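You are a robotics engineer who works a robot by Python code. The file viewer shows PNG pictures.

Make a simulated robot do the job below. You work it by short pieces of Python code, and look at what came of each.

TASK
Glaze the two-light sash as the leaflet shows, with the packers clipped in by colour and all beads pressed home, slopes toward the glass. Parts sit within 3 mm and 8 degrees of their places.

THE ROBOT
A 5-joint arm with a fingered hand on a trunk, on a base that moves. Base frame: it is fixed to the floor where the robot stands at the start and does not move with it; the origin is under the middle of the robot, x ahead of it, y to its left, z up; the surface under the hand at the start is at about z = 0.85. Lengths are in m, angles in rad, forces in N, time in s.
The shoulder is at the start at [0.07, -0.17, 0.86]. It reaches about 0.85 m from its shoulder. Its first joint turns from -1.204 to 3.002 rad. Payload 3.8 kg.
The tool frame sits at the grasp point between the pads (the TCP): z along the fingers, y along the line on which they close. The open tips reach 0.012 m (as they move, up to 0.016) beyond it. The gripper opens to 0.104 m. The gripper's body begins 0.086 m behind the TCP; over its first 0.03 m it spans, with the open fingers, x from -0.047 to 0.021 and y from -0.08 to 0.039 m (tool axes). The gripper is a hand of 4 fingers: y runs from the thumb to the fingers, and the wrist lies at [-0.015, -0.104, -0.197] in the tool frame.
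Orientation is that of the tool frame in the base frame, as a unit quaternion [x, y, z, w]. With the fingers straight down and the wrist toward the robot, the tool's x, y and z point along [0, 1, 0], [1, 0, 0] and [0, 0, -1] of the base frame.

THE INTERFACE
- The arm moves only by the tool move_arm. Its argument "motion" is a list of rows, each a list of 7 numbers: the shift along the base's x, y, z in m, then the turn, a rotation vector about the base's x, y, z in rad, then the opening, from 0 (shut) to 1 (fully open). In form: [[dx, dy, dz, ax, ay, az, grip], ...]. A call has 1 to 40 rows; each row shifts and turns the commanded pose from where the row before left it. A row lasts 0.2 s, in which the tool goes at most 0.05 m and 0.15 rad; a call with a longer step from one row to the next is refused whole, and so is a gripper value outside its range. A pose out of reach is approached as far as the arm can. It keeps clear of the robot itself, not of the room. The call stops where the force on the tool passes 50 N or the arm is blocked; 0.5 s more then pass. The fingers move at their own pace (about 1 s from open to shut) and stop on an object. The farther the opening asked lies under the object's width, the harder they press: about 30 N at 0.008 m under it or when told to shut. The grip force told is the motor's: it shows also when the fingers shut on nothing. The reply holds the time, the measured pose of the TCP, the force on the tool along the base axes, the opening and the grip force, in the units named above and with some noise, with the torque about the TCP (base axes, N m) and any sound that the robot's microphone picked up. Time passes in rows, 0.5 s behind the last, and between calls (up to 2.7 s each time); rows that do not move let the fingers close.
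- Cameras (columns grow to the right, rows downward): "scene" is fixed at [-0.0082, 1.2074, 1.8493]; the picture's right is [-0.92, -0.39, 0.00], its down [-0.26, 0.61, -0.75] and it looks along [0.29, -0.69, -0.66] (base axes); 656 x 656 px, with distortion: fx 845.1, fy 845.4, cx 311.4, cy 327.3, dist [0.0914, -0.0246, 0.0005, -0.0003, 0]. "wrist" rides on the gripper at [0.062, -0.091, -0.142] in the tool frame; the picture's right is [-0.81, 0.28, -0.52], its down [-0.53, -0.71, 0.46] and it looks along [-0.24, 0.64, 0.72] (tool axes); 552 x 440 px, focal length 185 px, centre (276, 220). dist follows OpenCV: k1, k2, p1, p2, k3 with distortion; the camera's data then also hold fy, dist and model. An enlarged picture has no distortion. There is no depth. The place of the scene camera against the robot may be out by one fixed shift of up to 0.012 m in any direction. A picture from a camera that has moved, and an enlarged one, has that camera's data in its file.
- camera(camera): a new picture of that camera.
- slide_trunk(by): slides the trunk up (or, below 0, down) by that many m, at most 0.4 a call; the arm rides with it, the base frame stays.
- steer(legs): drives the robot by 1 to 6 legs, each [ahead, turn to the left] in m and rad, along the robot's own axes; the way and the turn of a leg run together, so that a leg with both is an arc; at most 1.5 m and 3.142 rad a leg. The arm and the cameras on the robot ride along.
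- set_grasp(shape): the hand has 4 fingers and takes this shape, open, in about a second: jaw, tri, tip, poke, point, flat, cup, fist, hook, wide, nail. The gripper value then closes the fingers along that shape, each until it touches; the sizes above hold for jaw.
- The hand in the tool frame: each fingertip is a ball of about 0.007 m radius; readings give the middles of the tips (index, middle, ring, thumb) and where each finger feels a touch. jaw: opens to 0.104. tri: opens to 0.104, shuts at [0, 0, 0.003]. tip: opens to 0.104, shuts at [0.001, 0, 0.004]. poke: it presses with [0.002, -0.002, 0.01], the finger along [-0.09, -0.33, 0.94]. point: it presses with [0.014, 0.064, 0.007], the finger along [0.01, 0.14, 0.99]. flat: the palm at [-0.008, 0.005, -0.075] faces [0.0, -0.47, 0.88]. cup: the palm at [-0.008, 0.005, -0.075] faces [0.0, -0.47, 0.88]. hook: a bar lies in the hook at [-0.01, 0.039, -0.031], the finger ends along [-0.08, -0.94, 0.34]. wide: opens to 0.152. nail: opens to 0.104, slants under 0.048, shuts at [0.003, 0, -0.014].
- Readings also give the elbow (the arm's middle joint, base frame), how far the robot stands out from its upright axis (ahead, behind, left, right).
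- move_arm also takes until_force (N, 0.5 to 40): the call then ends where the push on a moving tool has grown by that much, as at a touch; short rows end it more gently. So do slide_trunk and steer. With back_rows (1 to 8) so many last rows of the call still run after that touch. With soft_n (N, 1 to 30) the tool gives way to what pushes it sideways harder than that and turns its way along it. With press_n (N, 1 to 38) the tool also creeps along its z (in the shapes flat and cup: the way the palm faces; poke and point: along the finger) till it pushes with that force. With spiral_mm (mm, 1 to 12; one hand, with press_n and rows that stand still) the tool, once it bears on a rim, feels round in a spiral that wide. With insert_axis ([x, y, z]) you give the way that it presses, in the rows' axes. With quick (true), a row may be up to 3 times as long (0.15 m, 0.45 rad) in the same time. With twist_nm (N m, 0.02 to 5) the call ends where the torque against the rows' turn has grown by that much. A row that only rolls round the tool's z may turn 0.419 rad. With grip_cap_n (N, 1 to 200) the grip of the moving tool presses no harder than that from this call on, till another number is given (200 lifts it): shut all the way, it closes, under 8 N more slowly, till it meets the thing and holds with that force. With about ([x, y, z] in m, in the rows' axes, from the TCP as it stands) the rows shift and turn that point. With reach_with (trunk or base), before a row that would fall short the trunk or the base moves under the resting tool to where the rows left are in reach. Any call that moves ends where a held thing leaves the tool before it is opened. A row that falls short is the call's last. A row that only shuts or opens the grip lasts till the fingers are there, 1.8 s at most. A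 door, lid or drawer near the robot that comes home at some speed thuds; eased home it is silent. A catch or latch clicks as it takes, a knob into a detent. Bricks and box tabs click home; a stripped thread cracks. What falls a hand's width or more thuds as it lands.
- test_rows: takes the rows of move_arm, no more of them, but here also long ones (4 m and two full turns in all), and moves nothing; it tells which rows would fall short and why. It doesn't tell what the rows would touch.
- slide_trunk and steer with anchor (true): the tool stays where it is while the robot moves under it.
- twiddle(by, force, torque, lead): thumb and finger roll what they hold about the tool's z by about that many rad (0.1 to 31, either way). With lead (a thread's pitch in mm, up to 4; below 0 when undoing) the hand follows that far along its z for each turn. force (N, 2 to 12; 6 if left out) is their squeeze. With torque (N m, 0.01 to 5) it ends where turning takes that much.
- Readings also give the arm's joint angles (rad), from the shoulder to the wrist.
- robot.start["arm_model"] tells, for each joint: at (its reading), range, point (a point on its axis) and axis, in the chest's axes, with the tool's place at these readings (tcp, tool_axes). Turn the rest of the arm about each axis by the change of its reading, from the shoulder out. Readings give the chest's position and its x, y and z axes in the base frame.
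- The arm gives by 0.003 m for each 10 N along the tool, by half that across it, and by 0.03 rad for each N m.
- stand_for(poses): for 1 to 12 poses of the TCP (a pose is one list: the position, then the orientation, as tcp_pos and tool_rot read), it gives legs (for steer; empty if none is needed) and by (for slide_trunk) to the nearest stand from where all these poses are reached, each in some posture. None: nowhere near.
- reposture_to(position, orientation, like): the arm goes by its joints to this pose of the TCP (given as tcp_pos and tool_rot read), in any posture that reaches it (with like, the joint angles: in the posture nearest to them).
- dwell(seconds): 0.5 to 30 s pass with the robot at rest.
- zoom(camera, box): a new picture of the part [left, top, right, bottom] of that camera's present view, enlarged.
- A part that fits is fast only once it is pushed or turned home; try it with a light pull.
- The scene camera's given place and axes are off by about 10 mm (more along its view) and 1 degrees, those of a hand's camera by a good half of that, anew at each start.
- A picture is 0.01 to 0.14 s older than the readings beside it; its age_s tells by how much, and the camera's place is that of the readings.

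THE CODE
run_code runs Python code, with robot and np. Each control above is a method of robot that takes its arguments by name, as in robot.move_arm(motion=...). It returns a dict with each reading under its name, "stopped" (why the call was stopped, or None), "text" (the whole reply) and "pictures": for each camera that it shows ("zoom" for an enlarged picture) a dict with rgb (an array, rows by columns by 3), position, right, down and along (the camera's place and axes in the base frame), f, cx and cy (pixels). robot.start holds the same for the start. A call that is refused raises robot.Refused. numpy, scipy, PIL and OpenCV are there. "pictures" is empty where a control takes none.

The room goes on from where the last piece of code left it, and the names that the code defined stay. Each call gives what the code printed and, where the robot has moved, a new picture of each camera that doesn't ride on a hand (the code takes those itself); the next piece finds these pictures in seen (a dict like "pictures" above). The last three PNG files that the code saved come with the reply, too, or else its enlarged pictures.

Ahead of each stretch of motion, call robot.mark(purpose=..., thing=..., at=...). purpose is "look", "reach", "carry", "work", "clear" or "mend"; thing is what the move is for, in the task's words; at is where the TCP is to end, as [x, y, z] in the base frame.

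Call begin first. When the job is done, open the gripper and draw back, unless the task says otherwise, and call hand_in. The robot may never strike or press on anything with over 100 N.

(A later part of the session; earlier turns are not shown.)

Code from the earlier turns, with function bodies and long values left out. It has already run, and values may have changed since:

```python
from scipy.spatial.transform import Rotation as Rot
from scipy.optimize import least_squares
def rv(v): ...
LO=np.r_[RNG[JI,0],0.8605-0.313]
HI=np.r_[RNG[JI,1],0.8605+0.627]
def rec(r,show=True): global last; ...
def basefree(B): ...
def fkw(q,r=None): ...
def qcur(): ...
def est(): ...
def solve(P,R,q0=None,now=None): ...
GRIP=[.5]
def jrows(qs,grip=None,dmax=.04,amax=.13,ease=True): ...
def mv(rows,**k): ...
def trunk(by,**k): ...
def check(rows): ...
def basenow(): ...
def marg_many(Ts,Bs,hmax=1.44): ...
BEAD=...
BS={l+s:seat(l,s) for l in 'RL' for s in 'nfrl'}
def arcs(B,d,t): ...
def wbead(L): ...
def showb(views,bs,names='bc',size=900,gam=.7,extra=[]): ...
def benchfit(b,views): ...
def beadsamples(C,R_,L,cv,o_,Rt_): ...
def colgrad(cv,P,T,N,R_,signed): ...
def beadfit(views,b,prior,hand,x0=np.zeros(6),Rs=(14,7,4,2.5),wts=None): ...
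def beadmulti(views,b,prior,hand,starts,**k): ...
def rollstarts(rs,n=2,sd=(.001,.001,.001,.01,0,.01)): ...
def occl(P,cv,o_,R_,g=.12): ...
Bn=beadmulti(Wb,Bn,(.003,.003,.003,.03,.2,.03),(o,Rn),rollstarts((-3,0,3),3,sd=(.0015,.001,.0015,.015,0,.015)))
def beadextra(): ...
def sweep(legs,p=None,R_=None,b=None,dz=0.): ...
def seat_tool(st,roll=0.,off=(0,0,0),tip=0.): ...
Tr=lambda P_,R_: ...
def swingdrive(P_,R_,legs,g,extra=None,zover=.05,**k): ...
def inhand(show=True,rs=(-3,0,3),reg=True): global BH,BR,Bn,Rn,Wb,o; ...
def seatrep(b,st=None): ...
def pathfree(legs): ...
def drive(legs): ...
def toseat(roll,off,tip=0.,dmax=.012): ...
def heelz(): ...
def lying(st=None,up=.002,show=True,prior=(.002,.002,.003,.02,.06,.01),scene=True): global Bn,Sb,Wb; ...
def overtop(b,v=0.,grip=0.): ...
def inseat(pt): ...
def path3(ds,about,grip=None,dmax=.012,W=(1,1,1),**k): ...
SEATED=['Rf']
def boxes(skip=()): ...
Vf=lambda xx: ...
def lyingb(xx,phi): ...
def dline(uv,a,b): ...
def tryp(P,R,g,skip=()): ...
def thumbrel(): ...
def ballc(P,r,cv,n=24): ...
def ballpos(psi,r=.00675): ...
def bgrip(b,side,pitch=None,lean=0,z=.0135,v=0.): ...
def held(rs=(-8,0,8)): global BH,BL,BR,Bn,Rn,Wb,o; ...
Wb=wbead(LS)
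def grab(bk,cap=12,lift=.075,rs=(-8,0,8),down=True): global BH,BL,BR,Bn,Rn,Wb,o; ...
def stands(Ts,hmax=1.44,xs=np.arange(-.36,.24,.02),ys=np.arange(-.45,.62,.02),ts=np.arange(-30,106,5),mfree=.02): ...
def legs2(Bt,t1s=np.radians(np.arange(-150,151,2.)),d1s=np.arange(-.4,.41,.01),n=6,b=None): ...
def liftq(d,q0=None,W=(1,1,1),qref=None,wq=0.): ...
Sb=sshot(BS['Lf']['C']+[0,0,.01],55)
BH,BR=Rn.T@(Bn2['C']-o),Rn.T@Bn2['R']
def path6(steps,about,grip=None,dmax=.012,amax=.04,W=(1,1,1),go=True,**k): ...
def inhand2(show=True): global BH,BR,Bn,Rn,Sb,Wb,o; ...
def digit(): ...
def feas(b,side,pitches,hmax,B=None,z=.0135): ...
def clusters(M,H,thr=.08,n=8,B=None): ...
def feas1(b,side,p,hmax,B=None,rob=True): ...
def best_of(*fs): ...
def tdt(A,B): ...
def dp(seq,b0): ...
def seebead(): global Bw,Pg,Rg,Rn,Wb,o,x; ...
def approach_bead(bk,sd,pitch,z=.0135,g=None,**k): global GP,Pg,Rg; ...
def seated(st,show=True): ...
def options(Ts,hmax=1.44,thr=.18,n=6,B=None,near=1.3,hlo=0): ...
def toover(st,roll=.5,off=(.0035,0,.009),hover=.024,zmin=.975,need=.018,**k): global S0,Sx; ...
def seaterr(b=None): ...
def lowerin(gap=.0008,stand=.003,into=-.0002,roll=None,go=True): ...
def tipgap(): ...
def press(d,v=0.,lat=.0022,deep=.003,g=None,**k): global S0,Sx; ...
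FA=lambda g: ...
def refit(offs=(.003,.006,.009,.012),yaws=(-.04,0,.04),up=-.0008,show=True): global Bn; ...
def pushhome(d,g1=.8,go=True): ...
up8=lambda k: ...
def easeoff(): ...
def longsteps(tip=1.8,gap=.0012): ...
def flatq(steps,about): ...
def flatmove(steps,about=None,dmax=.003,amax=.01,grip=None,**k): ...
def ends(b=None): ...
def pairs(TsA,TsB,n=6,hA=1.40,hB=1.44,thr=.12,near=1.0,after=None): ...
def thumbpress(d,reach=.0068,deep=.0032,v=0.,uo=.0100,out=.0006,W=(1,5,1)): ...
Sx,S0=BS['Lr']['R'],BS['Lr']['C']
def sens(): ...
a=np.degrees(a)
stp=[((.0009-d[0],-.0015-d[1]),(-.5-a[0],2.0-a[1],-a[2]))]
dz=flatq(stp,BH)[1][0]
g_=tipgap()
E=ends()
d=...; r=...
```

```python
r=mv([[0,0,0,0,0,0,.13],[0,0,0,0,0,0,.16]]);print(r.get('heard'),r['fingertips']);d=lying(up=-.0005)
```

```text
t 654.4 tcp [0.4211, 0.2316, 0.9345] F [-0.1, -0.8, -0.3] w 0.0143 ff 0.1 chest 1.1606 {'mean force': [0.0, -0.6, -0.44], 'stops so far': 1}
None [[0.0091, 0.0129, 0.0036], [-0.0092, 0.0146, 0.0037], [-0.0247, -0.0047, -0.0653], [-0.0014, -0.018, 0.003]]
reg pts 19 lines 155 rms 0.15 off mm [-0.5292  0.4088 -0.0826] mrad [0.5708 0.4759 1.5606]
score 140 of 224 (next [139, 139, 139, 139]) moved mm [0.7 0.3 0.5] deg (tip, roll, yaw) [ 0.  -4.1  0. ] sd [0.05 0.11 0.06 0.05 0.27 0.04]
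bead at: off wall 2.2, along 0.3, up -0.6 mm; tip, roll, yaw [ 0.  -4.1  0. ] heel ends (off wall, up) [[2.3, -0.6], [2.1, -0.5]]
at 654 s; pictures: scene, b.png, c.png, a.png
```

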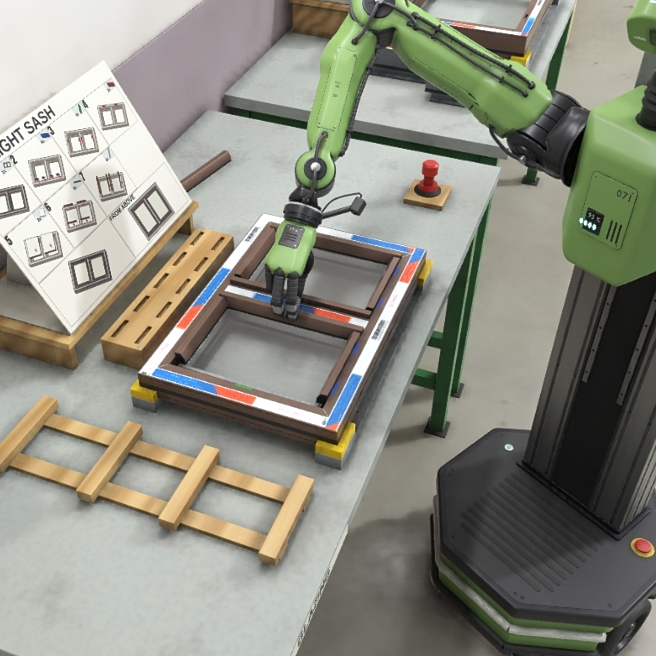

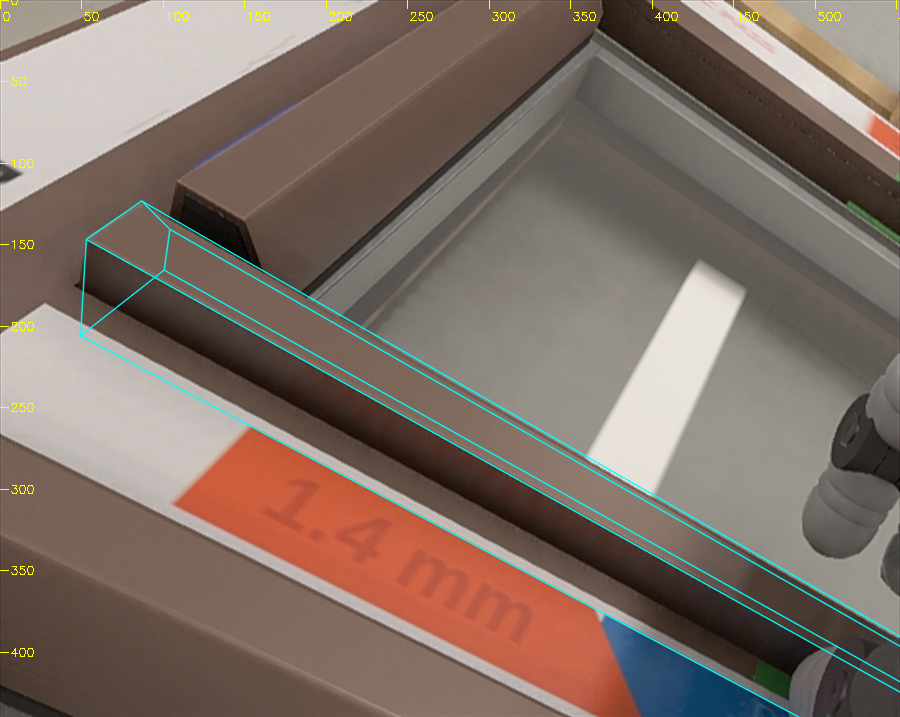

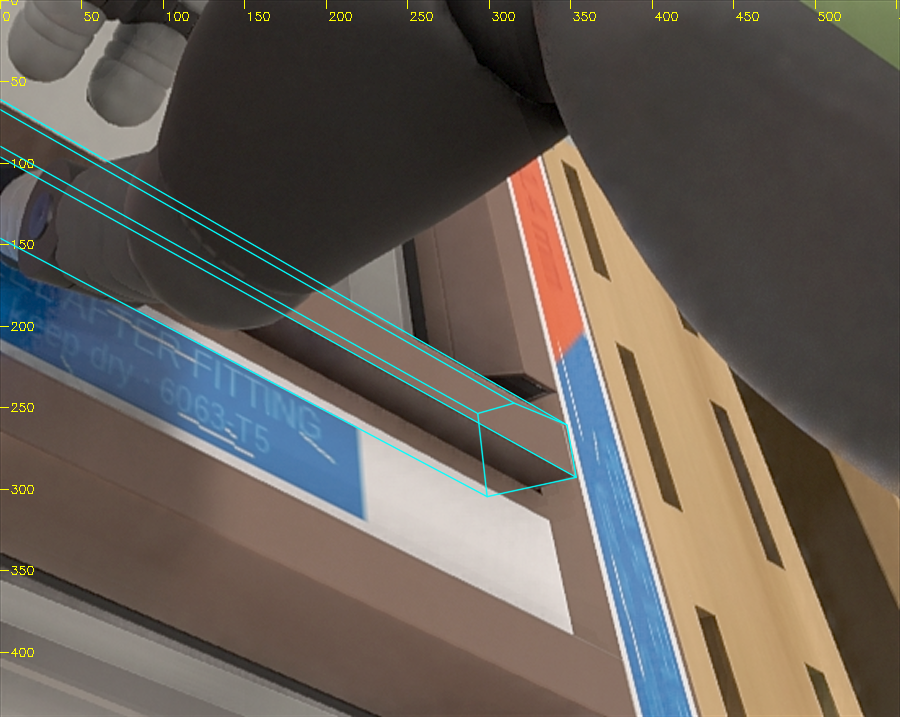

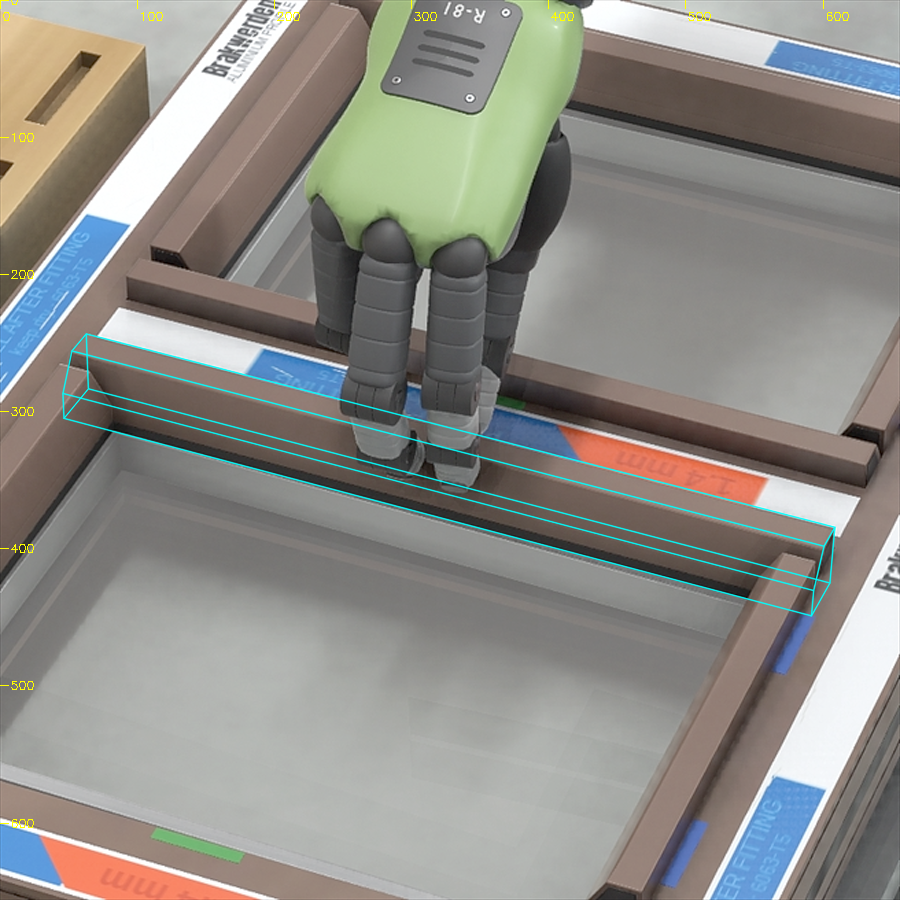

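```python
import inspect
d=lying(up=-.0005);print(d)
print('Sx',np.round(Sx,3),S0)
f=np.array(last['fingertips'])
for i in range(4): print(i,np.round(inseat(f[i])*1e3,1))
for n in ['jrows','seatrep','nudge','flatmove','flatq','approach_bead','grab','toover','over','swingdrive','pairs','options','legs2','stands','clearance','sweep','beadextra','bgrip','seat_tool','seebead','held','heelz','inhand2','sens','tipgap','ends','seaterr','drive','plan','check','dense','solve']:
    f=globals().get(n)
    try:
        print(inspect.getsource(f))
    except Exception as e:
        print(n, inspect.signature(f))
```

```text
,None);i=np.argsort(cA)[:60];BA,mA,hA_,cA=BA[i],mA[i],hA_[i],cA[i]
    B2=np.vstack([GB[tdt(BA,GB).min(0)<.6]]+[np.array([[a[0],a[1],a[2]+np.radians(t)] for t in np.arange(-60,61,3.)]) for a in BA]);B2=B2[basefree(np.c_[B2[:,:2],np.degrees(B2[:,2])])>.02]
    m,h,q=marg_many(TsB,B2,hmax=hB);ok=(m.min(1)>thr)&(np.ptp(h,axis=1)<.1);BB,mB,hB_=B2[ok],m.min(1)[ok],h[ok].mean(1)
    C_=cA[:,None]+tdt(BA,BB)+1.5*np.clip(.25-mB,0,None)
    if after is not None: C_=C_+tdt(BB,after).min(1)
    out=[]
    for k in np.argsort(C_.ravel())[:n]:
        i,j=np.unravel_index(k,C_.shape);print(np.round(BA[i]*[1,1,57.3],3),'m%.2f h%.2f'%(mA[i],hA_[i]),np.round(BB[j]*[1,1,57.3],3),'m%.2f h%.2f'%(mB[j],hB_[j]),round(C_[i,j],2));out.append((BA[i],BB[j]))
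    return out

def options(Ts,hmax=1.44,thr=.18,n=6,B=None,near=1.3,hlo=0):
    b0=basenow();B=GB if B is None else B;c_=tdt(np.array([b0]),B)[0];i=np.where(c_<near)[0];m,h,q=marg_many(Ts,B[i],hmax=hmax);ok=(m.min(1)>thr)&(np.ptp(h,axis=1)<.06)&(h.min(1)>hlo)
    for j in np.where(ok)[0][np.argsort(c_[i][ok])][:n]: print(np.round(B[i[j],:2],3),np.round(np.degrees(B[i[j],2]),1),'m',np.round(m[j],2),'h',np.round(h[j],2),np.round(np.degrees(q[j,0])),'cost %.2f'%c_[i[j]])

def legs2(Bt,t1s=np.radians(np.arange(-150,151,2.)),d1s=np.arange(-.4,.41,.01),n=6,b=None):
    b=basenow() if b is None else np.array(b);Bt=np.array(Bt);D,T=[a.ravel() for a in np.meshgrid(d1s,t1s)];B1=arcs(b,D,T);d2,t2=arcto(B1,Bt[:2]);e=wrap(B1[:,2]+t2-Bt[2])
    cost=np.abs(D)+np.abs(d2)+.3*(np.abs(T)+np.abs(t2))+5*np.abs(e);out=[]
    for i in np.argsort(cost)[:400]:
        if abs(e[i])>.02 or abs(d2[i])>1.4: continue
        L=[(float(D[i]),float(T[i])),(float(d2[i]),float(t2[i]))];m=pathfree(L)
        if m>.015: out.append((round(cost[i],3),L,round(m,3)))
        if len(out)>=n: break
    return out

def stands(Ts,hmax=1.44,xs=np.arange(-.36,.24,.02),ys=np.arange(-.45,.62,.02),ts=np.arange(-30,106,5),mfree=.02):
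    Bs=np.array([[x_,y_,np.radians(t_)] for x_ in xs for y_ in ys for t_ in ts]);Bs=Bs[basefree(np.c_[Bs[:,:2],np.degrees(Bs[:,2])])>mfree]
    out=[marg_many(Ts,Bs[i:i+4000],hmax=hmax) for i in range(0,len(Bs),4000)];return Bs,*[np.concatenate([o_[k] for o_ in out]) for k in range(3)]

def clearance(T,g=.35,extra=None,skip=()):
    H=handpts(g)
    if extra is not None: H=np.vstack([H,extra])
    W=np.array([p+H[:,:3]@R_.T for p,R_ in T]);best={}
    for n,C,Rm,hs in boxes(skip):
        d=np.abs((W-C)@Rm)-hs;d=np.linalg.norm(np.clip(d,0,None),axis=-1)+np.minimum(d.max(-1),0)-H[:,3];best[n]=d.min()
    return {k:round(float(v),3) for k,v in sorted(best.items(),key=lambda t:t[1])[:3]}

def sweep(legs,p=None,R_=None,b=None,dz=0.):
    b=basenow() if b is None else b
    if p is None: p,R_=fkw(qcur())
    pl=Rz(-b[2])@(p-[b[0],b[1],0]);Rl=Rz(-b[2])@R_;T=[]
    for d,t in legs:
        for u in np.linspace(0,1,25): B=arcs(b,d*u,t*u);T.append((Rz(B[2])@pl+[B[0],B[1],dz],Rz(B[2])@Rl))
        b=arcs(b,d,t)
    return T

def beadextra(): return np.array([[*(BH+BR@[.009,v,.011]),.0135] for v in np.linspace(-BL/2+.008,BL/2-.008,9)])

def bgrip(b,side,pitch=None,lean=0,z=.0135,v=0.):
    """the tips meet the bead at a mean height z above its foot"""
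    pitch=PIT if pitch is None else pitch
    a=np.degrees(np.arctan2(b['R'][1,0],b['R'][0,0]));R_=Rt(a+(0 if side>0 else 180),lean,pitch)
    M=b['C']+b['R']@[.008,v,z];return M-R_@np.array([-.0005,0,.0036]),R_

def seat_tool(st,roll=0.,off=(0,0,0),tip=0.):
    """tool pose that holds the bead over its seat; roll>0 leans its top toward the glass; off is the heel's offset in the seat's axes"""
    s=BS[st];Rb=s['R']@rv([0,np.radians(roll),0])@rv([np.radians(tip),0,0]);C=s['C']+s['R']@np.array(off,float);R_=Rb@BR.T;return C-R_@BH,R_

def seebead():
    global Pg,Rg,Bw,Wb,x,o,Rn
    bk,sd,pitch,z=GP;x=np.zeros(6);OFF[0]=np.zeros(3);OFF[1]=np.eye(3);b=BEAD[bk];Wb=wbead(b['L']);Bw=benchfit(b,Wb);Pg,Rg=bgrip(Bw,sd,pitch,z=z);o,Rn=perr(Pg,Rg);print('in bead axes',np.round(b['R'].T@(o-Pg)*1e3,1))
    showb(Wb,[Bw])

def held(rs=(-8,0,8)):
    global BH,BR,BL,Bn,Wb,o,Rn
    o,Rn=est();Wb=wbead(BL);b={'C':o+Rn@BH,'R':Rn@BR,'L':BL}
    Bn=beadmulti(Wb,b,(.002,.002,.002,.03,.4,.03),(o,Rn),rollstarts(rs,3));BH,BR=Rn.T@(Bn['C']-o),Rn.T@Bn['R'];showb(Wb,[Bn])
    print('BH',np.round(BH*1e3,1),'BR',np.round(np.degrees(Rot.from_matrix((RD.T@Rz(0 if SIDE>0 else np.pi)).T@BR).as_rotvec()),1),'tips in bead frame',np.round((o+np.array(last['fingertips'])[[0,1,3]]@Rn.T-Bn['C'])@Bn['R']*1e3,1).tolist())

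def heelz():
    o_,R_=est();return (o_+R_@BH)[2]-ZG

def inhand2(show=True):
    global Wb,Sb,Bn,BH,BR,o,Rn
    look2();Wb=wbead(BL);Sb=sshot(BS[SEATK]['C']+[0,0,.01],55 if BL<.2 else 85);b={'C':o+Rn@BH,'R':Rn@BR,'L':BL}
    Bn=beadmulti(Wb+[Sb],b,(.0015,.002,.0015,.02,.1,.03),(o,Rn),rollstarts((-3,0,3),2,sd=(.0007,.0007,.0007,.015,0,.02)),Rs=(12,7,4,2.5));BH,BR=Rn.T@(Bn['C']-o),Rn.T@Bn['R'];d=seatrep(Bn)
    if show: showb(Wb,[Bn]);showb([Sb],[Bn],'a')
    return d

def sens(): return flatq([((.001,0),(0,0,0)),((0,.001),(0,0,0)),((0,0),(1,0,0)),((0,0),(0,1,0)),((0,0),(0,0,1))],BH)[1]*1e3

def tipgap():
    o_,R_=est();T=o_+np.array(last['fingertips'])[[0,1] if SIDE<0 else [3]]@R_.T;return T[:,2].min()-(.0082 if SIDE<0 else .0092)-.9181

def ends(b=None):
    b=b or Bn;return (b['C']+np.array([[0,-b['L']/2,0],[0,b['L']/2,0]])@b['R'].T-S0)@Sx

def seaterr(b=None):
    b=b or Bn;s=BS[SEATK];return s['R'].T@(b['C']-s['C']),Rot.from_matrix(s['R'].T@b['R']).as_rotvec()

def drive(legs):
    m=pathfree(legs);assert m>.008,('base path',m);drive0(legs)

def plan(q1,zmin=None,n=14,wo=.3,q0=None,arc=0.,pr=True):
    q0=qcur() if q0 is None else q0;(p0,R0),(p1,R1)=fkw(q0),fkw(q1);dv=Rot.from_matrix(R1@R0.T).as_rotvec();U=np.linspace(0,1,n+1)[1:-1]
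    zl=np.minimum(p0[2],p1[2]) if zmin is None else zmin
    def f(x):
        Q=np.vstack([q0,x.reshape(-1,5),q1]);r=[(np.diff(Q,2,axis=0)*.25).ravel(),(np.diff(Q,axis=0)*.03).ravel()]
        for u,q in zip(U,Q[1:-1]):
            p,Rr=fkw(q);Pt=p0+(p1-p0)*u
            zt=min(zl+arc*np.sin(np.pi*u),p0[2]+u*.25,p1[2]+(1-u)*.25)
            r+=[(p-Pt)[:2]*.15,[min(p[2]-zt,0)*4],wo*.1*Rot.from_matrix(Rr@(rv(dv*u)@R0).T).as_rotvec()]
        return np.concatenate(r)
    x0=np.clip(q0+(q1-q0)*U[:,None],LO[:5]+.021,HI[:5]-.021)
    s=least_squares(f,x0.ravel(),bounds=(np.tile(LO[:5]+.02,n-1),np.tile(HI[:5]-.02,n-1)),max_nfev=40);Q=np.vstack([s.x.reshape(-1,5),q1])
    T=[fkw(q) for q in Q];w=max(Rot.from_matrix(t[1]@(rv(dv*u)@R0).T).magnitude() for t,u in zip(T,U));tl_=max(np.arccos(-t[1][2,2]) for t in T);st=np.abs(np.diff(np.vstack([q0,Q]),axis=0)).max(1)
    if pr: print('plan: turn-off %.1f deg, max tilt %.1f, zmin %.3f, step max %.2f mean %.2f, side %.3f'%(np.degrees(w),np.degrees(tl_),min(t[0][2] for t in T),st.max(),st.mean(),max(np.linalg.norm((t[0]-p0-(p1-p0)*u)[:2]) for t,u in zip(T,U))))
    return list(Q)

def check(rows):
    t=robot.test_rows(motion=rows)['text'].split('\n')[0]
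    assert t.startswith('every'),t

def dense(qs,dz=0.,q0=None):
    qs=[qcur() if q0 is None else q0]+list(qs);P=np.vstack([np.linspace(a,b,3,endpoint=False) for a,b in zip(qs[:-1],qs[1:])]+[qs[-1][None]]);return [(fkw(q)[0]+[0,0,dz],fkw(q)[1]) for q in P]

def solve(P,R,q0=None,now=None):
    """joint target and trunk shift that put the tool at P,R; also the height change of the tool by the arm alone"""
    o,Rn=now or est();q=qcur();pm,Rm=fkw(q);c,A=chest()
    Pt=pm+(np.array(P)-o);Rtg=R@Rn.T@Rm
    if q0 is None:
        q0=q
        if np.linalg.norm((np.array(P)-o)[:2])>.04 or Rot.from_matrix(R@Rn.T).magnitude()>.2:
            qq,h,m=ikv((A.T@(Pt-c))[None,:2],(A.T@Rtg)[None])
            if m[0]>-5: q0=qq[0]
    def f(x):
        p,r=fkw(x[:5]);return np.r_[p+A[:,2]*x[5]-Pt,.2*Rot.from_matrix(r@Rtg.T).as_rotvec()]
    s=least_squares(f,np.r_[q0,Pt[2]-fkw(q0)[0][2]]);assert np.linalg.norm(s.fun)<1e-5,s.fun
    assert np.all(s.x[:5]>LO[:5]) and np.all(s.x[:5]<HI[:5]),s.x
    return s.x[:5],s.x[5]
at 654 s; pictures: b.png, c.png, a.png
```

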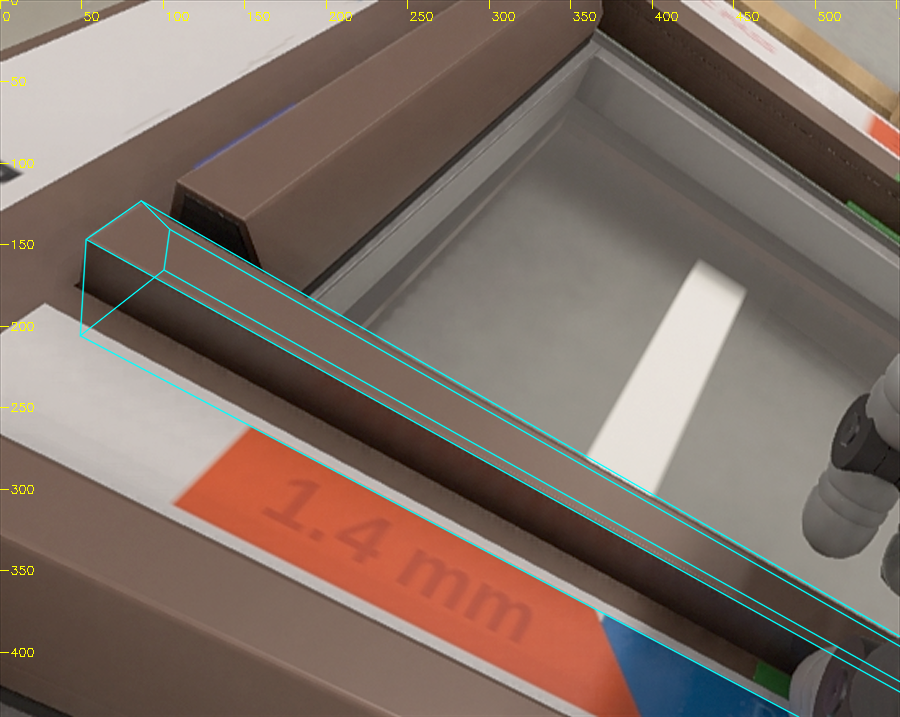

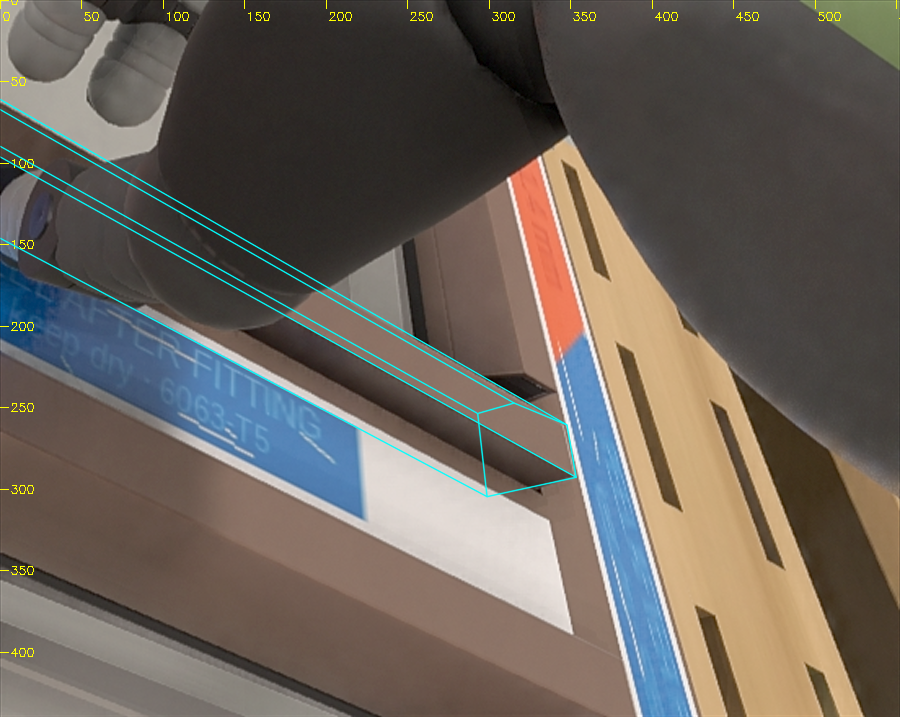

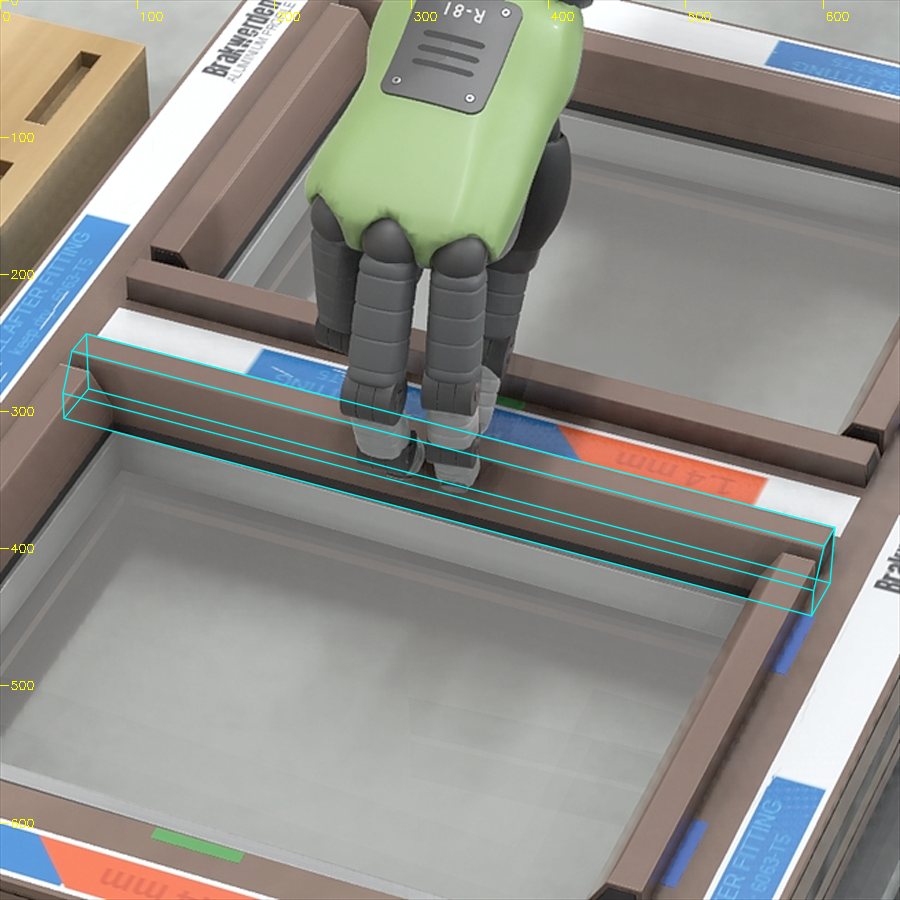

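```python
seatrep(Bn);print(d)
print('Sx',np.round(Sx,3),S0)
f=np.array(last['fingertips'])
for i in range(4): print(i,np.round(inseat(f[i])*1e3,1))
print(np.degrees(qcur()),np.degrees(LO[:5]),np.degrees(HI[:5]))
```

```text
bead at: off wall 2.2, along 0.3, up -0.6 mm; tip, roll, yaw [ 0.  -4.1  0. ] heel ends (off wall, up) [[2.3, -0.6], [2.1, -0.5]]
[ 0.0022  0.0003 -0.0006]
Sx [[-0.015 -1.     0.   ]
 [ 1.    -0.015  0.   ]
 [ 0.     0.     1.   ]] [0.422  0.2236 0.9057]
0 [22.9 11.7 27.1]
1 [24.2 -6.7 27.3]
2 [ -7.8 -21.5  91.5]
3 [-7.8  1.8 21.9]
[-32.6013 122.3265 115.2791  -1.8908 105.4242] [ -66.0002  -23.0002    2.0002 -115.0001 -172.0002] [170.     146.9998 143.9998 115.0001 172.0002]
at 654 s; pictures: none, as the robot has not moved
```

```python
def slopeplan(droll,way=((.027,.026),(.0225,.0185),(.0193,.0168),(.0163,.0120)),v=.001,key=2):
    a=digit();o_,R_=est();Rt_=rv(Sx@[0,np.radians(droll),0])@R_
    P_=S0+Sx@[way[key][0],v,way[key][1]]-Rt_@a
    q,dh=solve(P_,Rt_,q0=qcur())
    pm,Rm=fkw(qcur());qs=[];qq=q
    for u_,w_ in way:
        Pt=pm+Rm@a+(S0+Sx@[u_,v,w_]-(o_+R_@a))-[0,0,dh];Rg_=rv(Sx@[0,np.radians(droll),0])@Rm
        def f(q):
            p,r=fkw(q);return np.r_[p+r@a-Pt,.005*np.array((2,.5,2))*(Sx.T@Rot.from_matrix(r@Rg_.T).as_rotvec())]
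        qq=least_squares(f,qq,xtol=1e-12,ftol=1e-12,gtol=1e-14).x;qs.append(qq)
    print('trunk',round(dh,4));ft=np.array(last['fingertips']);Qs=[qcur()]+qs
    for qa,qb in zip(Qs[:-1],Qs[1:]):
        for t in (.5,1.):
            p,r=fkw(qa+(qb-qa)*t);p=p+o_-pm+[0,0,dh];r=r@Rm.T@R_
            print([np.round(Sx.T@(p+r@ft[i]-S0)*1e3,1).tolist() for i in (0,1,3)],np.round(Sx.T@np.degrees(Rot.from_matrix(r@R_.T).as_rotvec()),1),np.round(np.degrees(qa+(qb-qa)*t)))
    return qs,dh
qs,dh=slopeplan(28)
```

```text
Traceback (most recent call last):
  File "code305", line 18, in <module>
    qs,dh=slopeplan(28)
          ~~~~~~~~~^^^^
  File "code305", line 5, in slopeplan
    q,dh=solve(P_,Rt_,q0=qcur())
         ~~~~~^^^^^^^^^^^^^^^^^^
  File "code41", line 34, in solve
    assert np.all(s.x[:5]>LO[:5]) and np.all(s.x[:5]<HI[:5]),s.x
           ^^^^^^^^^^^^^^^^^^^^^^^^^^^^^^^^^^^^^^^^^^^^^^^^^
AssertionError: [-1.0022  2.619   1.7212  0.1427  2.1808  0.1034]
at 654 s; pictures: none, as the robot has not moved
```

```python
def slopeplan(droll,g,way=((.030,.040),(.026,.026),(.0225,.0185),(.0193,.0168),(.0163,.0120)),v=.001,key=3,dtip=0,dyaw=0):
    a=FA(g);o_,R_=est();dR=rv(Sx@np.radians([dtip,droll,dyaw]));Rt_=dR@R_
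    P_=S0+Sx@[way[key][0],v,way[key][1]]-Rt_@a
    q,dh=solve(P_,Rt_,q0=qcur())
    pm,Rm=fkw(qcur());qs=[];qq=q
    for u_,w_ in way:
        Pt=pm+Rm@a+(S0+Sx@[u_,v,w_]-(o_+R_@a))-[0,0,dh];Rg_=dR@Rm
        def f(q):
            p,r=fkw(q);return np.r_[p+r@a-Pt,.005*np.array((2,.5,2))*(Sx.T@Rot.from_matrix(r@Rg_.T).as_rotvec())]
        qq=least_squares(f,qq,xtol=1e-12,ftol=1e-12,gtol=1e-14).x;qs.append(qq)
    print('trunk',round(dh,4));Qs=[qcur()]+qs
    for k,(qa,qb) in enumerate(zip(Qs[:-1],Qs[1:])):
        for t in ((0,.25,.5,.75,1.) if k==0 else (1.,)):
            gg=g if k else GRIP[0]+(g-GRIP[0])*t
            p,r=fkw(qa+(qb-qa)*t);p=p+o_-pm+[0,0,dh];r=r@Rm.T@R_
            print([np.round(Sx.T@(p+r@ft-S0)*1e3,1).tolist() for ft in (FA(gg),np.array([0,-.0074-.0525*gg,.003]))],np.round(Sx.T@np.degrees(Rot.from_matrix(r@R_.T).as_rotvec()),1),np.round(np.degrees(qa+(qb-qa)*t)))
    return qs,dh
o_,R_=est();print('roll now',np.degrees(np.arcsin(R_[2,1])),'tip',np.degrees(np.arcsin(R_[2,0])))
qs,dh=slopeplan(11,.66)
```

```text
roll now 10.66137673751506 tip 0.0014257116029660322
trunk 0.0645
[[25.1, 3.0, 91.6], [-5.6, 3.1, 86.8]] [ 0.  0. -0.] [-33. 122. 115.  -2. 105.]
[[26.6, 2.1, 79.2], [-17.2, 2.5, 73.5]] [ 0.  2. -0.] [-35. 123. 115.  -2. 106.]
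[[28.0, 1.5, 66.4], [-29.0, 2.1, 60.8]] [ 0.  4. -0.] [-37. 124. 114.  -2. 106.]
[[29.1, 1.1, 53.4], [-41.1, 2.0, 48.7]] [0.1 6.1 0. ] [-39. 125. 114.  -2. 106.]
[[30.0, 1.0, 40.0], [-53.5, 2.0, 37.2]] [0.1 8.  0.1] [-41. 126. 113.  -2. 106.]
[[26.0, 1.0, 26.0], [-57.5, 2.1, 27.1]] [ 0.  10.8  0. ] [-43. 128. 112.  -2. 108.]
[[22.5, 1.0, 18.5], [-61.0, 2.2, 21.0]] [-0.  11.7 -0. ] [-44. 129. 112.  -2. 108.]
[[19.3, 1.0, 16.8], [-64.2, 2.1, 18.3]] [ 0. 11.  0.] [-44. 127. 112.  -3. 106.]
[[16.3, 1.0, 12.0], [-67.2, 2.1, 14.0]] [-0.  11.4 -0. ] [-45. 127. 112.  -3. 106.]
at 654 s; pictures: none, as the robot has not moved
```

```python
robot.mark(purpose='work',thing='long bead',at=[float(t) for t in fkw(qs[-1])[0]+[0,0,dh]])
r=trunk(dh)
rows,_=jrows(qs[:2],dmax=.014);n=len(rows);g0=GRIP[0]
for i,row in enumerate(rows): row[6]=float(g0+(.66-g0)*min(1,(i+1)/(.7*n)))
check(rows);r=mv(rows);print(r['stopped'],r.get('heard'),r.get('touch'))
f=np.array(last['fingertips']);print([np.round(inseat(f[i])*1e3,1).tolist() for i in (0,1,3)])
p=inseat(digit())
assert r['stopped'] is None and abs(p[0]-.026)<.004 and abs(p[2]-.026)<.004
r=path6([(Sx@(np.array([u_,p[1],w_])-p),None) for u_,w_ in ((.0225,.0185),(.0193,.0168),(.0163,.0120))],digit(),dmax=.0025,W=(2,.5,2),until_force=8)
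print(r['stopped'],'heard',r.get('heard'),r.get('touch'),r['contact_force'])
f=np.array(last['fingertips']);print([np.round(inseat(f[i])*1e3,1).tolist() for i in (0,1,3)])
```

```text
t 655.8 tcp [0.4211, 0.2331, 0.9978] F [1.1, 0.1, 0.1] w 0.0148 ff 0.0 chest 1.2228 {'stops so far': 1}
t 657.4 tcp [0.4227, 0.2076, 0.9363] F [-0.8, 0.5, 0.0] w 0.0708 ff 0.2 chest 1.2240 {'stops so far': 1}
None None None
[[26.3, 8.7, 26.4], [25.2, -9.0, 26.3], [-57.4, 1.8, 27.5]]
turn given up (tip, roll, yaw) [-0.   0.8 -0. ]
t 659.7 tcp [0.4231, 0.1995, 0.9247] F [0.6, 4.3, 5.5] w 0.0723 ff 0.0 chest 1.2239 {'touch': [[0.0078, 0.0385, 0.0062], [-0.0091, 0.0389, 0.0067], None, None], 'heard': 'snap', 'stops so far': 1}
None heard snap [[0.0078, 0.0385, 0.0062], [-0.0091, 0.0389, 0.0067], None, None] [0.6, 4.3, 5.5]
[[21.7, 8.2, 14.8], [21.2, -9.9, 15.3], [-64.5, 1.4, 16.5]]
at 660 s; pictures: scene
```

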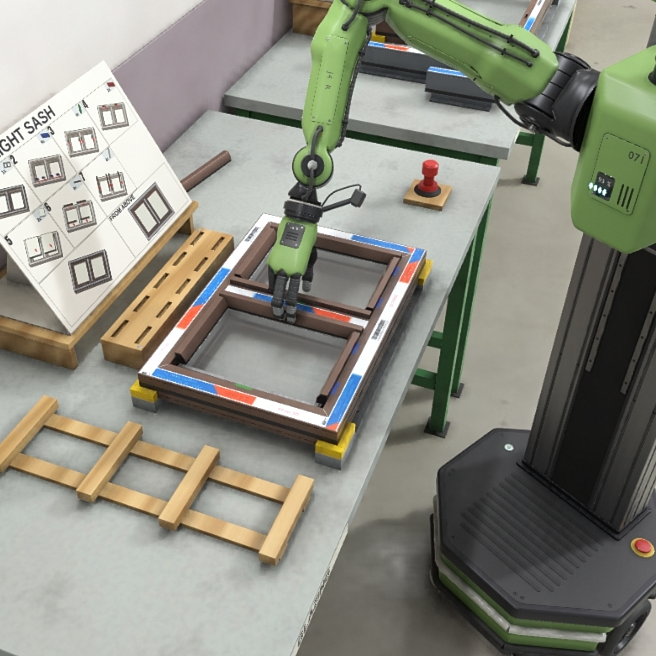

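```python
SEATED.append('Lr')
print(BEAD.keys(),{k:(np.round(v['C'],4),v['L']) for k,v in BEAD.items()},np.round(BEAD['B']['R'],3))
print(np.round(BS['Ll']['C'],4),np.round(BS['Ll']['R'],3))
print(basenow(),np.degrees(basenow()[2]))
```

```text
dict_keys(['B']) {'B': (array([ 0.8308, -0.1631,  0.85  ]), 0.2571)} [[-0.985 -0.173  0.   ]
 [ 0.173 -0.985  0.   ]
 [ 0.     0.     1.   ]]
[0.4192 0.4128 0.9057] [[ 0.015  1.     0.   ]
 [-1.     0.015 -0.   ]
 [-0.     0.     1.   ]]
[-0.0823 -0.0813  1.0912] 62.52271870968971
at 660 s; pictures: none, as the robot has not moved
```

```python
TsB=[bgrip(BS['Ll'],-1,p_) for p_ in (-1,-8)]
res={}
for pit in (6,9,12):
    print('pitch',pit);res[pit]=pairs([bgrip(BEAD['B'],-1,pit)],TsB,n=5,hA=1.38,thr=.1)
```

```text
pitch 6
[ 0.05   0.15  70.005] m0.20 h1.32 [ 0.05   0.15  70.005] m0.13 h1.28 0.72
[ 0.05   0.15  70.005] m0.20 h1.32 [ 0.05   0.15  70.005] m0.13 h1.28 0.72
[ 0.05   0.125 70.005] m0.18 h1.33 [ 0.05   0.125 70.005] m0.14 h1.26 0.76
[ 0.05   0.125 70.005] m0.18 h1.33 [ 0.05   0.125 70.005] m0.14 h1.26 0.76
[ 0.075  0.2   62.505] m0.24 h1.32 [ 0.025  0.1   71.505] m0.22 h1.26 0.79
pitch 9
[ 0.025  0.125 70.005] m0.21 h1.31 [ 0.025  0.125 70.005] m0.21 h1.27 0.51
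[ 0.025  0.125 70.005] m0.21 h1.31 [ 0.025  0.125 70.005] m0.21 h1.27 0.51
[ 0.025  0.125 70.005] m0.21 h1.31 [ 0.025  0.125 68.505] m0.22 h1.26 0.6
[ 0.025  0.15  70.005] m0.17 h1.29 [ 0.025  0.15  70.005] m0.18 h1.29 0.62
[ 0.025  0.15  70.005] m0.17 h1.29 [ 0.025  0.15  70.005] m0.18 h1.29 0.62
pitch 12
[ 0.     0.1   70.005] m0.21 h1.29 [ 0.     0.1   70.005] m0.22 h1.26 0.44
[ 0.     0.1   70.005] m0.21 h1.29 [ 0.     0.1   70.005] m0.22 h1.26 0.44
[ 0.     0.125 70.005] m0.22 h1.28 [ 0.     0.125 70.005] m0.19 h1.28 0.5
[ 0.     0.125 70.005] m0.22 h1.28 [ 0.     0.125 70.005] m0.19 h1.28 0.5
[ 0.025  0.125 62.505] m0.28 h1.31 [ 0.025  0.125 68.505] m0.22 h1.26 0.51
at 660 s; pictures: none, as the robot has not moved
```

```python
b0=basenow()
for pit in (8,10,12):
    Ts=[bgrip(BEAD['B'],-1,pit)]+TsB;L=[(d_,np.radians(t_)) for d_ in np.arange(.14,.33,.01) for t_ in np.arange(0,14,1.)]
    Bs=np.array([arcs(b0,*l) for l in L]);m,h,q=marg_many(Ts,Bs);fr=basefree(np.c_[Bs[:,:2],np.degrees(Bs[:,2])])
    for i in np.argsort(-np.minimum(m.min(1),fr*6))[:3]: print(pit,np.round([L[i][0],np.degrees(L[i][1])],2),np.round(Bs[i]*[1,1,57.3],3),'free %.3f'%fr[i],np.round(m[i],2),np.round(h[i],2),np.round(np.degrees(q[i])).tolist())
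for b in boxes(): print(b[0],np.round(b[1],3),np.round(b[3],3))
```

```text
8 [0.27 6.  ] [ 0.03   0.164 68.528] free 0.068 [0.18 0.19 0.18] [1.28 1.28 1.29] [[-55.0, 67.0, 25.0, 17.0, 132.0], [-51.0, 111.0, 133.0, -29.0, 93.0], [-56.0, 124.0, 130.0, -28.0, 105.0]]
8 [0.27 5.  ] [ 0.032  0.163 67.528] free 0.068 [0.19 0.18 0.2 ] [1.29 1.27 1.29] [[-55.0, 68.0, 27.0, 15.0, 131.0], [-50.0, 114.0, 134.0, -29.0, 96.0], [-55.0, 127.0, 131.0, -27.0, 107.0]]
8 [0.26 6.  ] [ 0.025  0.155 68.528] free 0.072 [0.17 0.21 0.19] [1.28 1.28 1.29] [[-56.0, 68.0, 27.0, 15.0, 133.0], [-50.0, 113.0, 132.0, -28.0, 96.0], [-55.0, 126.0, 129.0, -26.0, 107.0]]
10 [0.24 5.  ] [ 0.019  0.136 67.528] free 0.080 [0.21 0.23 0.23] [1.29 1.26 1.27] [[-54.0, 69.0, 32.0, 8.0, 131.0], [-48.0, 121.0, 131.0, -25.0, 103.0], [-53.0, 132.0, 127.0, -22.0, 113.0]]
10 [0.24 6.  ] [ 0.017  0.137 68.528] free 0.081 [0.22 0.24 0.21] [1.29 1.27 1.28] [[-54.0, 68.0, 29.0, 10.0, 131.0], [-49.0, 118.0, 130.0, -25.0, 101.0], [-54.0, 130.0, 127.0, -23.0, 111.0]]
10 [0.25 5.  ] [ 0.023  0.145 67.528] free 0.076 [0.24 0.21 0.22] [1.3  1.26 1.28] [[-52.0, 68.0, 30.0, 10.0, 129.0], [-49.0, 119.0, 132.0, -27.0, 101.0], [-53.0, 131.0, 129.0, -24.0, 111.0]]
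12 [0.22 6.  ] [ 0.009  0.119 68.528] free 0.089 [0.27 0.28 0.23] [1.3  1.25 1.27] [[-51.0, 68.0, 32.0, 5.0, 129.0], [-48.0, 123.0, 128.0, -22.0, 105.0], [-53.0, 133.0, 124.0, -19.0, 114.0]]
12 [0.24 5.  ] [ 0.019  0.136 67.528] free 0.080 [0.25 0.23 0.23] [1.31 1.26 1.27] [[-47.0, 66.0, 29.0, 7.0, 124.0], [-48.0, 121.0, 131.0, -25.0, 103.0], [-53.0, 132.0, 127.0, -22.0, 113.0]]
12 [0.23 5.  ] [ 0.015  0.127 67.528] free 0.085 [0.3  0.25 0.23] [1.3  1.25 1.27] [[-49.0, 67.0, 31.0, 6.0, 126.0], [-47.0, 123.0, 130.0, -23.0, 105.0], [-52.0, 134.0, 126.0, -21.0, 114.0]]
bench [0.58 0.2  0.8 ] [0.37 0.68 0.05]
wall [1.06 0.   1.  ] [0.1 2.  1. ]
lifter [ 0.338 -0.319  0.895] [0.018 0.018 0.036]
block [ 0.338 -0.319  0.858] [0.043 0.043 0.012]
sash [0.422 0.208 0.884] [0.169 0.244 0.034]
pstand [0.662 0.21  0.874] [0.04  0.18  0.024]
ledge [0.83 0.21 0.89] [0.115 0.23  0.04 ]
leaflet [0.83  0.21  1.045] [0.025 0.215 0.15 ]
beadB [ 0.822 -0.162  0.861] [0.009 0.129 0.011]
seatedRf [0.544 0.101 0.917] [0.009 0.076 0.011]
seatedLf [0.541 0.32  0.917] [0.009 0.076 0.011]
seatedRn [0.304 0.097 0.917] [0.009 0.076 0.011]
seatedLn [0.3   0.316 0.917] [0.009 0.076 0.011]
seatedRr [0.425 0.013 0.917] [0.009 0.129 0.011]
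seatedRl [0.423 0.184 0.917] [0.009 0.129 0.011]
seatedLr [0.422 0.233 0.917] [0.009 0.129 0.011]
at 660 s; pictures: none, as the robot has not moved
```

```python
easeoff()
f=np.array(last['fingertips']);print([np.round(inseat(f[i])*1e3,1).tolist() for i in (0,1,3)],last.get('heard'))
d=lying(up=0.)
```

```text
turn given up (tip, roll, yaw) [ 0.2 -0.4  0.2]
t 660.8 tcp [0.4224, 0.2058, 0.934] F [-0.2, 0.4, -0.9] w 0.0712 ff 0.0 chest 1.2238 {'stops so far': 1}
None None
[[24.1, 7.7, 23.0], [24.2, -10.3, 24.5], [-57.4, -0.2, 24.2]] None
reg pts 34 lines 162 rms 0.14 off mm [-2.4745 -1.3845 -0.1996] mrad [2.6034 1.4116 2.4133]
score 147 of 230 (next [147, 147, 147, 146]) moved mm [-0.2 -0.1  0.3] deg (tip, roll, yaw) [ 0.  -2.5  0. ] sd [0.05 0.13 0.07 0.05 0.31 0.04]
bead at: off wall 1.0, along -0.1, up -0.1 mm; tip, roll, yaw [ 0.  -2.5  0. ] heel ends (off wall, up) [[1.1, -0.1], [0.9, -0.1]]
at 661 s; pictures: scene, b.png, c.png, a.png
```

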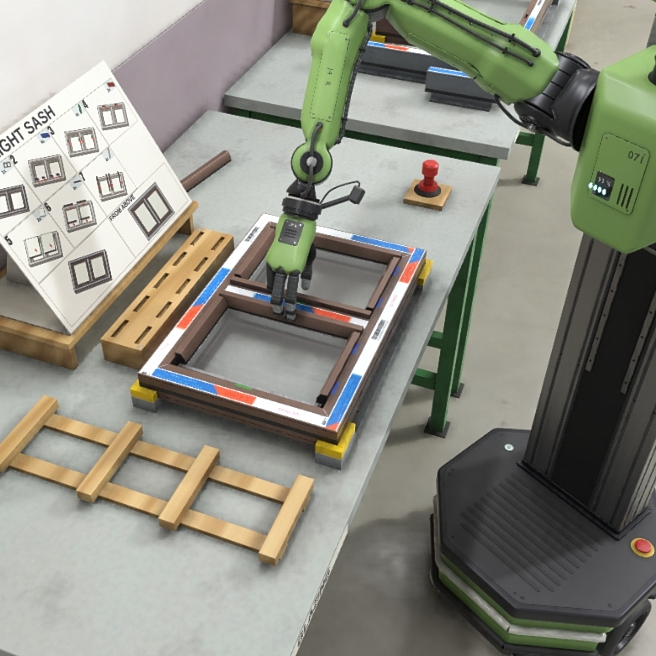

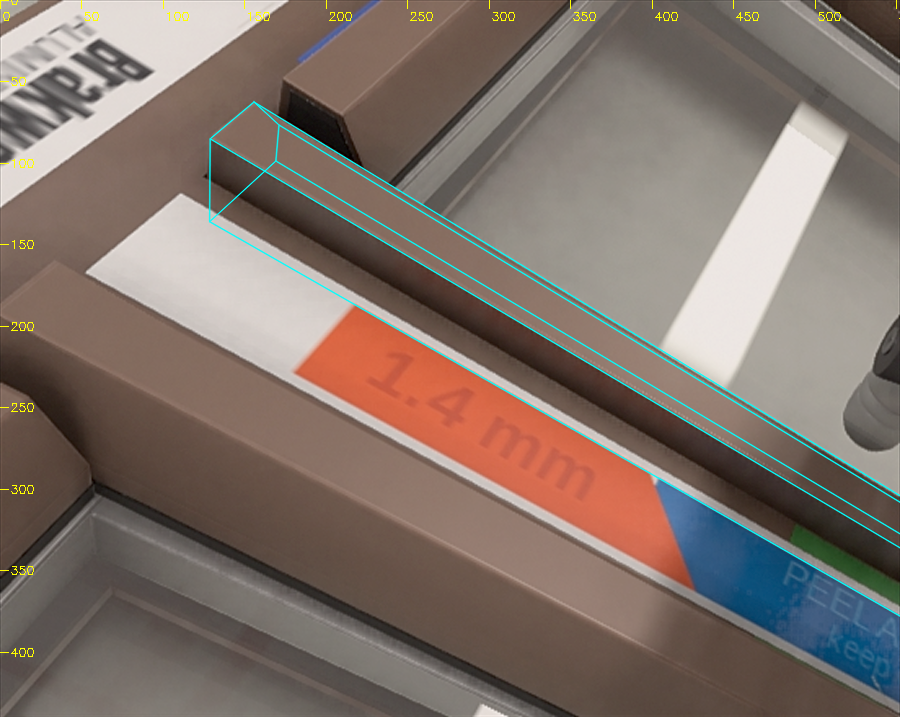

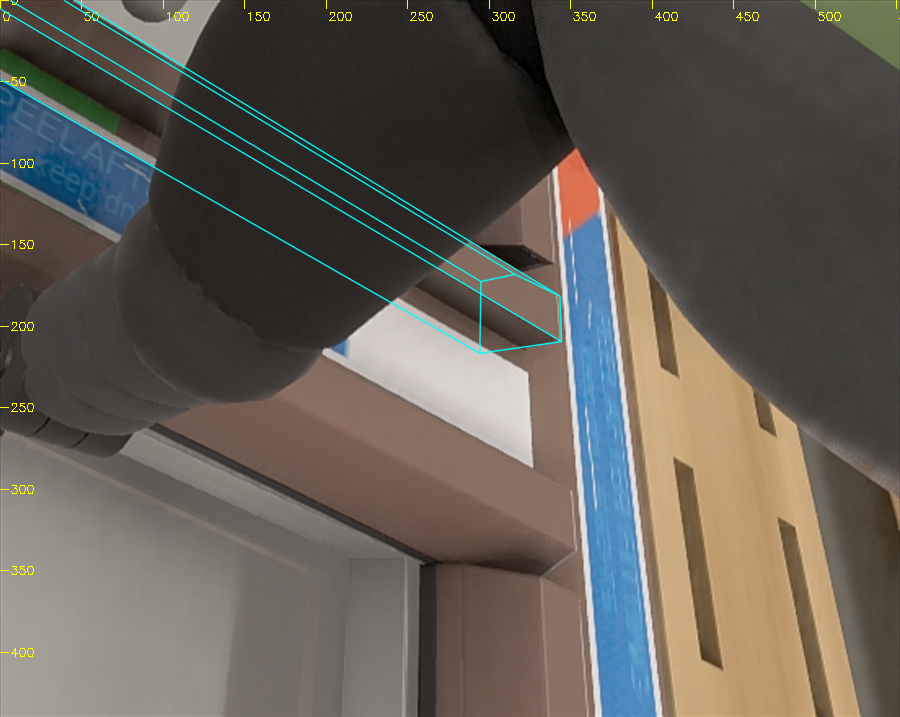

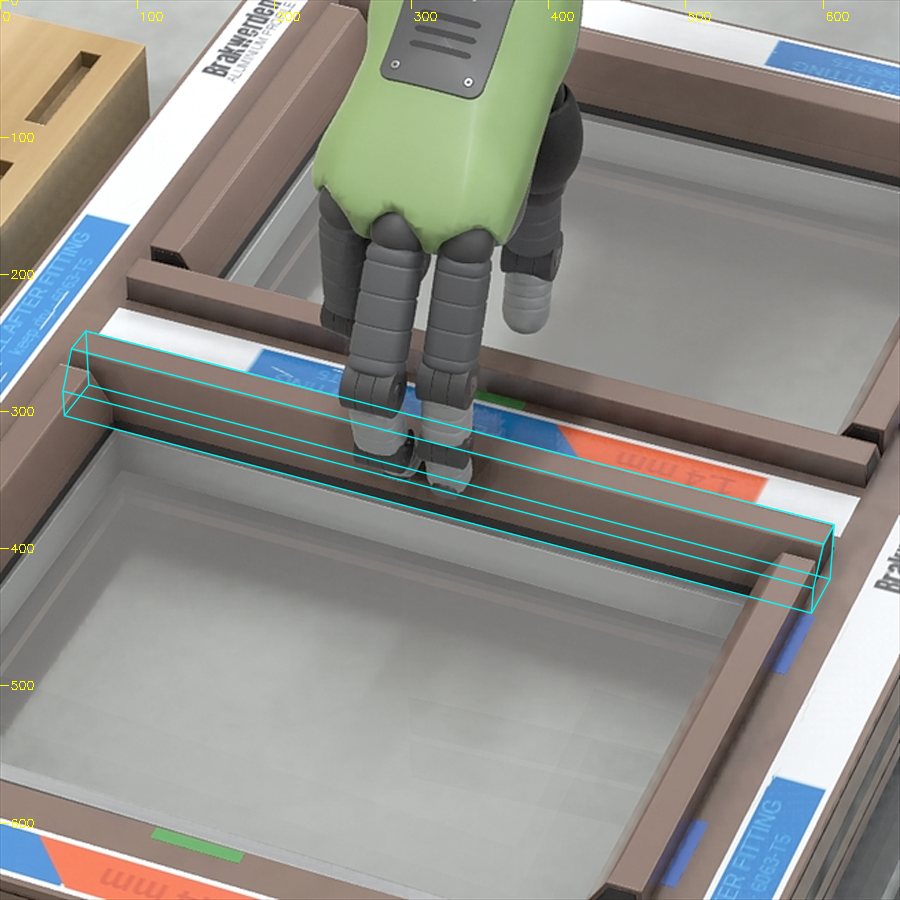

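```python
GP=('B',-1,10,.0135);Pg,Rg=bgrip(BEAD['B'],-1,10,z=.0135)
robot.mark(purpose='reach',thing='long bead',at=[float(v) for v in Pg])
legs=[(.24,float(np.radians(5.3)))]
print(pathfree(legs))
swingdrive(Pg,Rg,legs,.26,zover=.04,zmin=.97,need=.02)
print(last.get('heard'),last['stopped'],basenow(),est()[0],Pg)
seebead()
```

```text
0.0797545544717509
up 0.111 {'leaflet': 0.02, 'ledge': 0.028, 'seatedRf': 0.032} max tilt 11
t 662.7 tcp [0.4227, 0.2063, 1.0442] F [0.4, 0.5, 0.2] w 0.072 ff 0.1 chest 1.3351 {'stops so far': 1}
t 668.4 tcp [0.6921, -0.452, 0.9091] F [-0.4, -0.3, 0.3] w 0.0285 ff 0.2 chest 1.3340 {'stops so far': 1}
drive {'beadB': 0.023, 'bench': 0.044, 'leaflet': 0.072}
t 670.6 tcp [0.8249, -0.1579, 0.9084] F [-0.2, 0.0, -0.3] w 0.0285 ff 0.1 chest 1.3339 {'stops so far': 1}
base [ 0.0214  0.1394 67.8467]
None None [0.0214 0.1394 1.1841] [ 0.8214 -0.1603  0.9083] [ 0.8224 -0.1611  0.867 ]
inliers [34, 28] of [35, 28] sd [0.08 0.07 0.12 0.59]
bead seen off by [-0.6 -1.3  0.7 -3.2]
err mm [ 2.0078  3.443  40.7786] deg [-0.2842  0.4267  0.4106]
in bead axes [-1.4 -3.7 40.8]
at 671 s; pictures: scene, b.png, c.png
```

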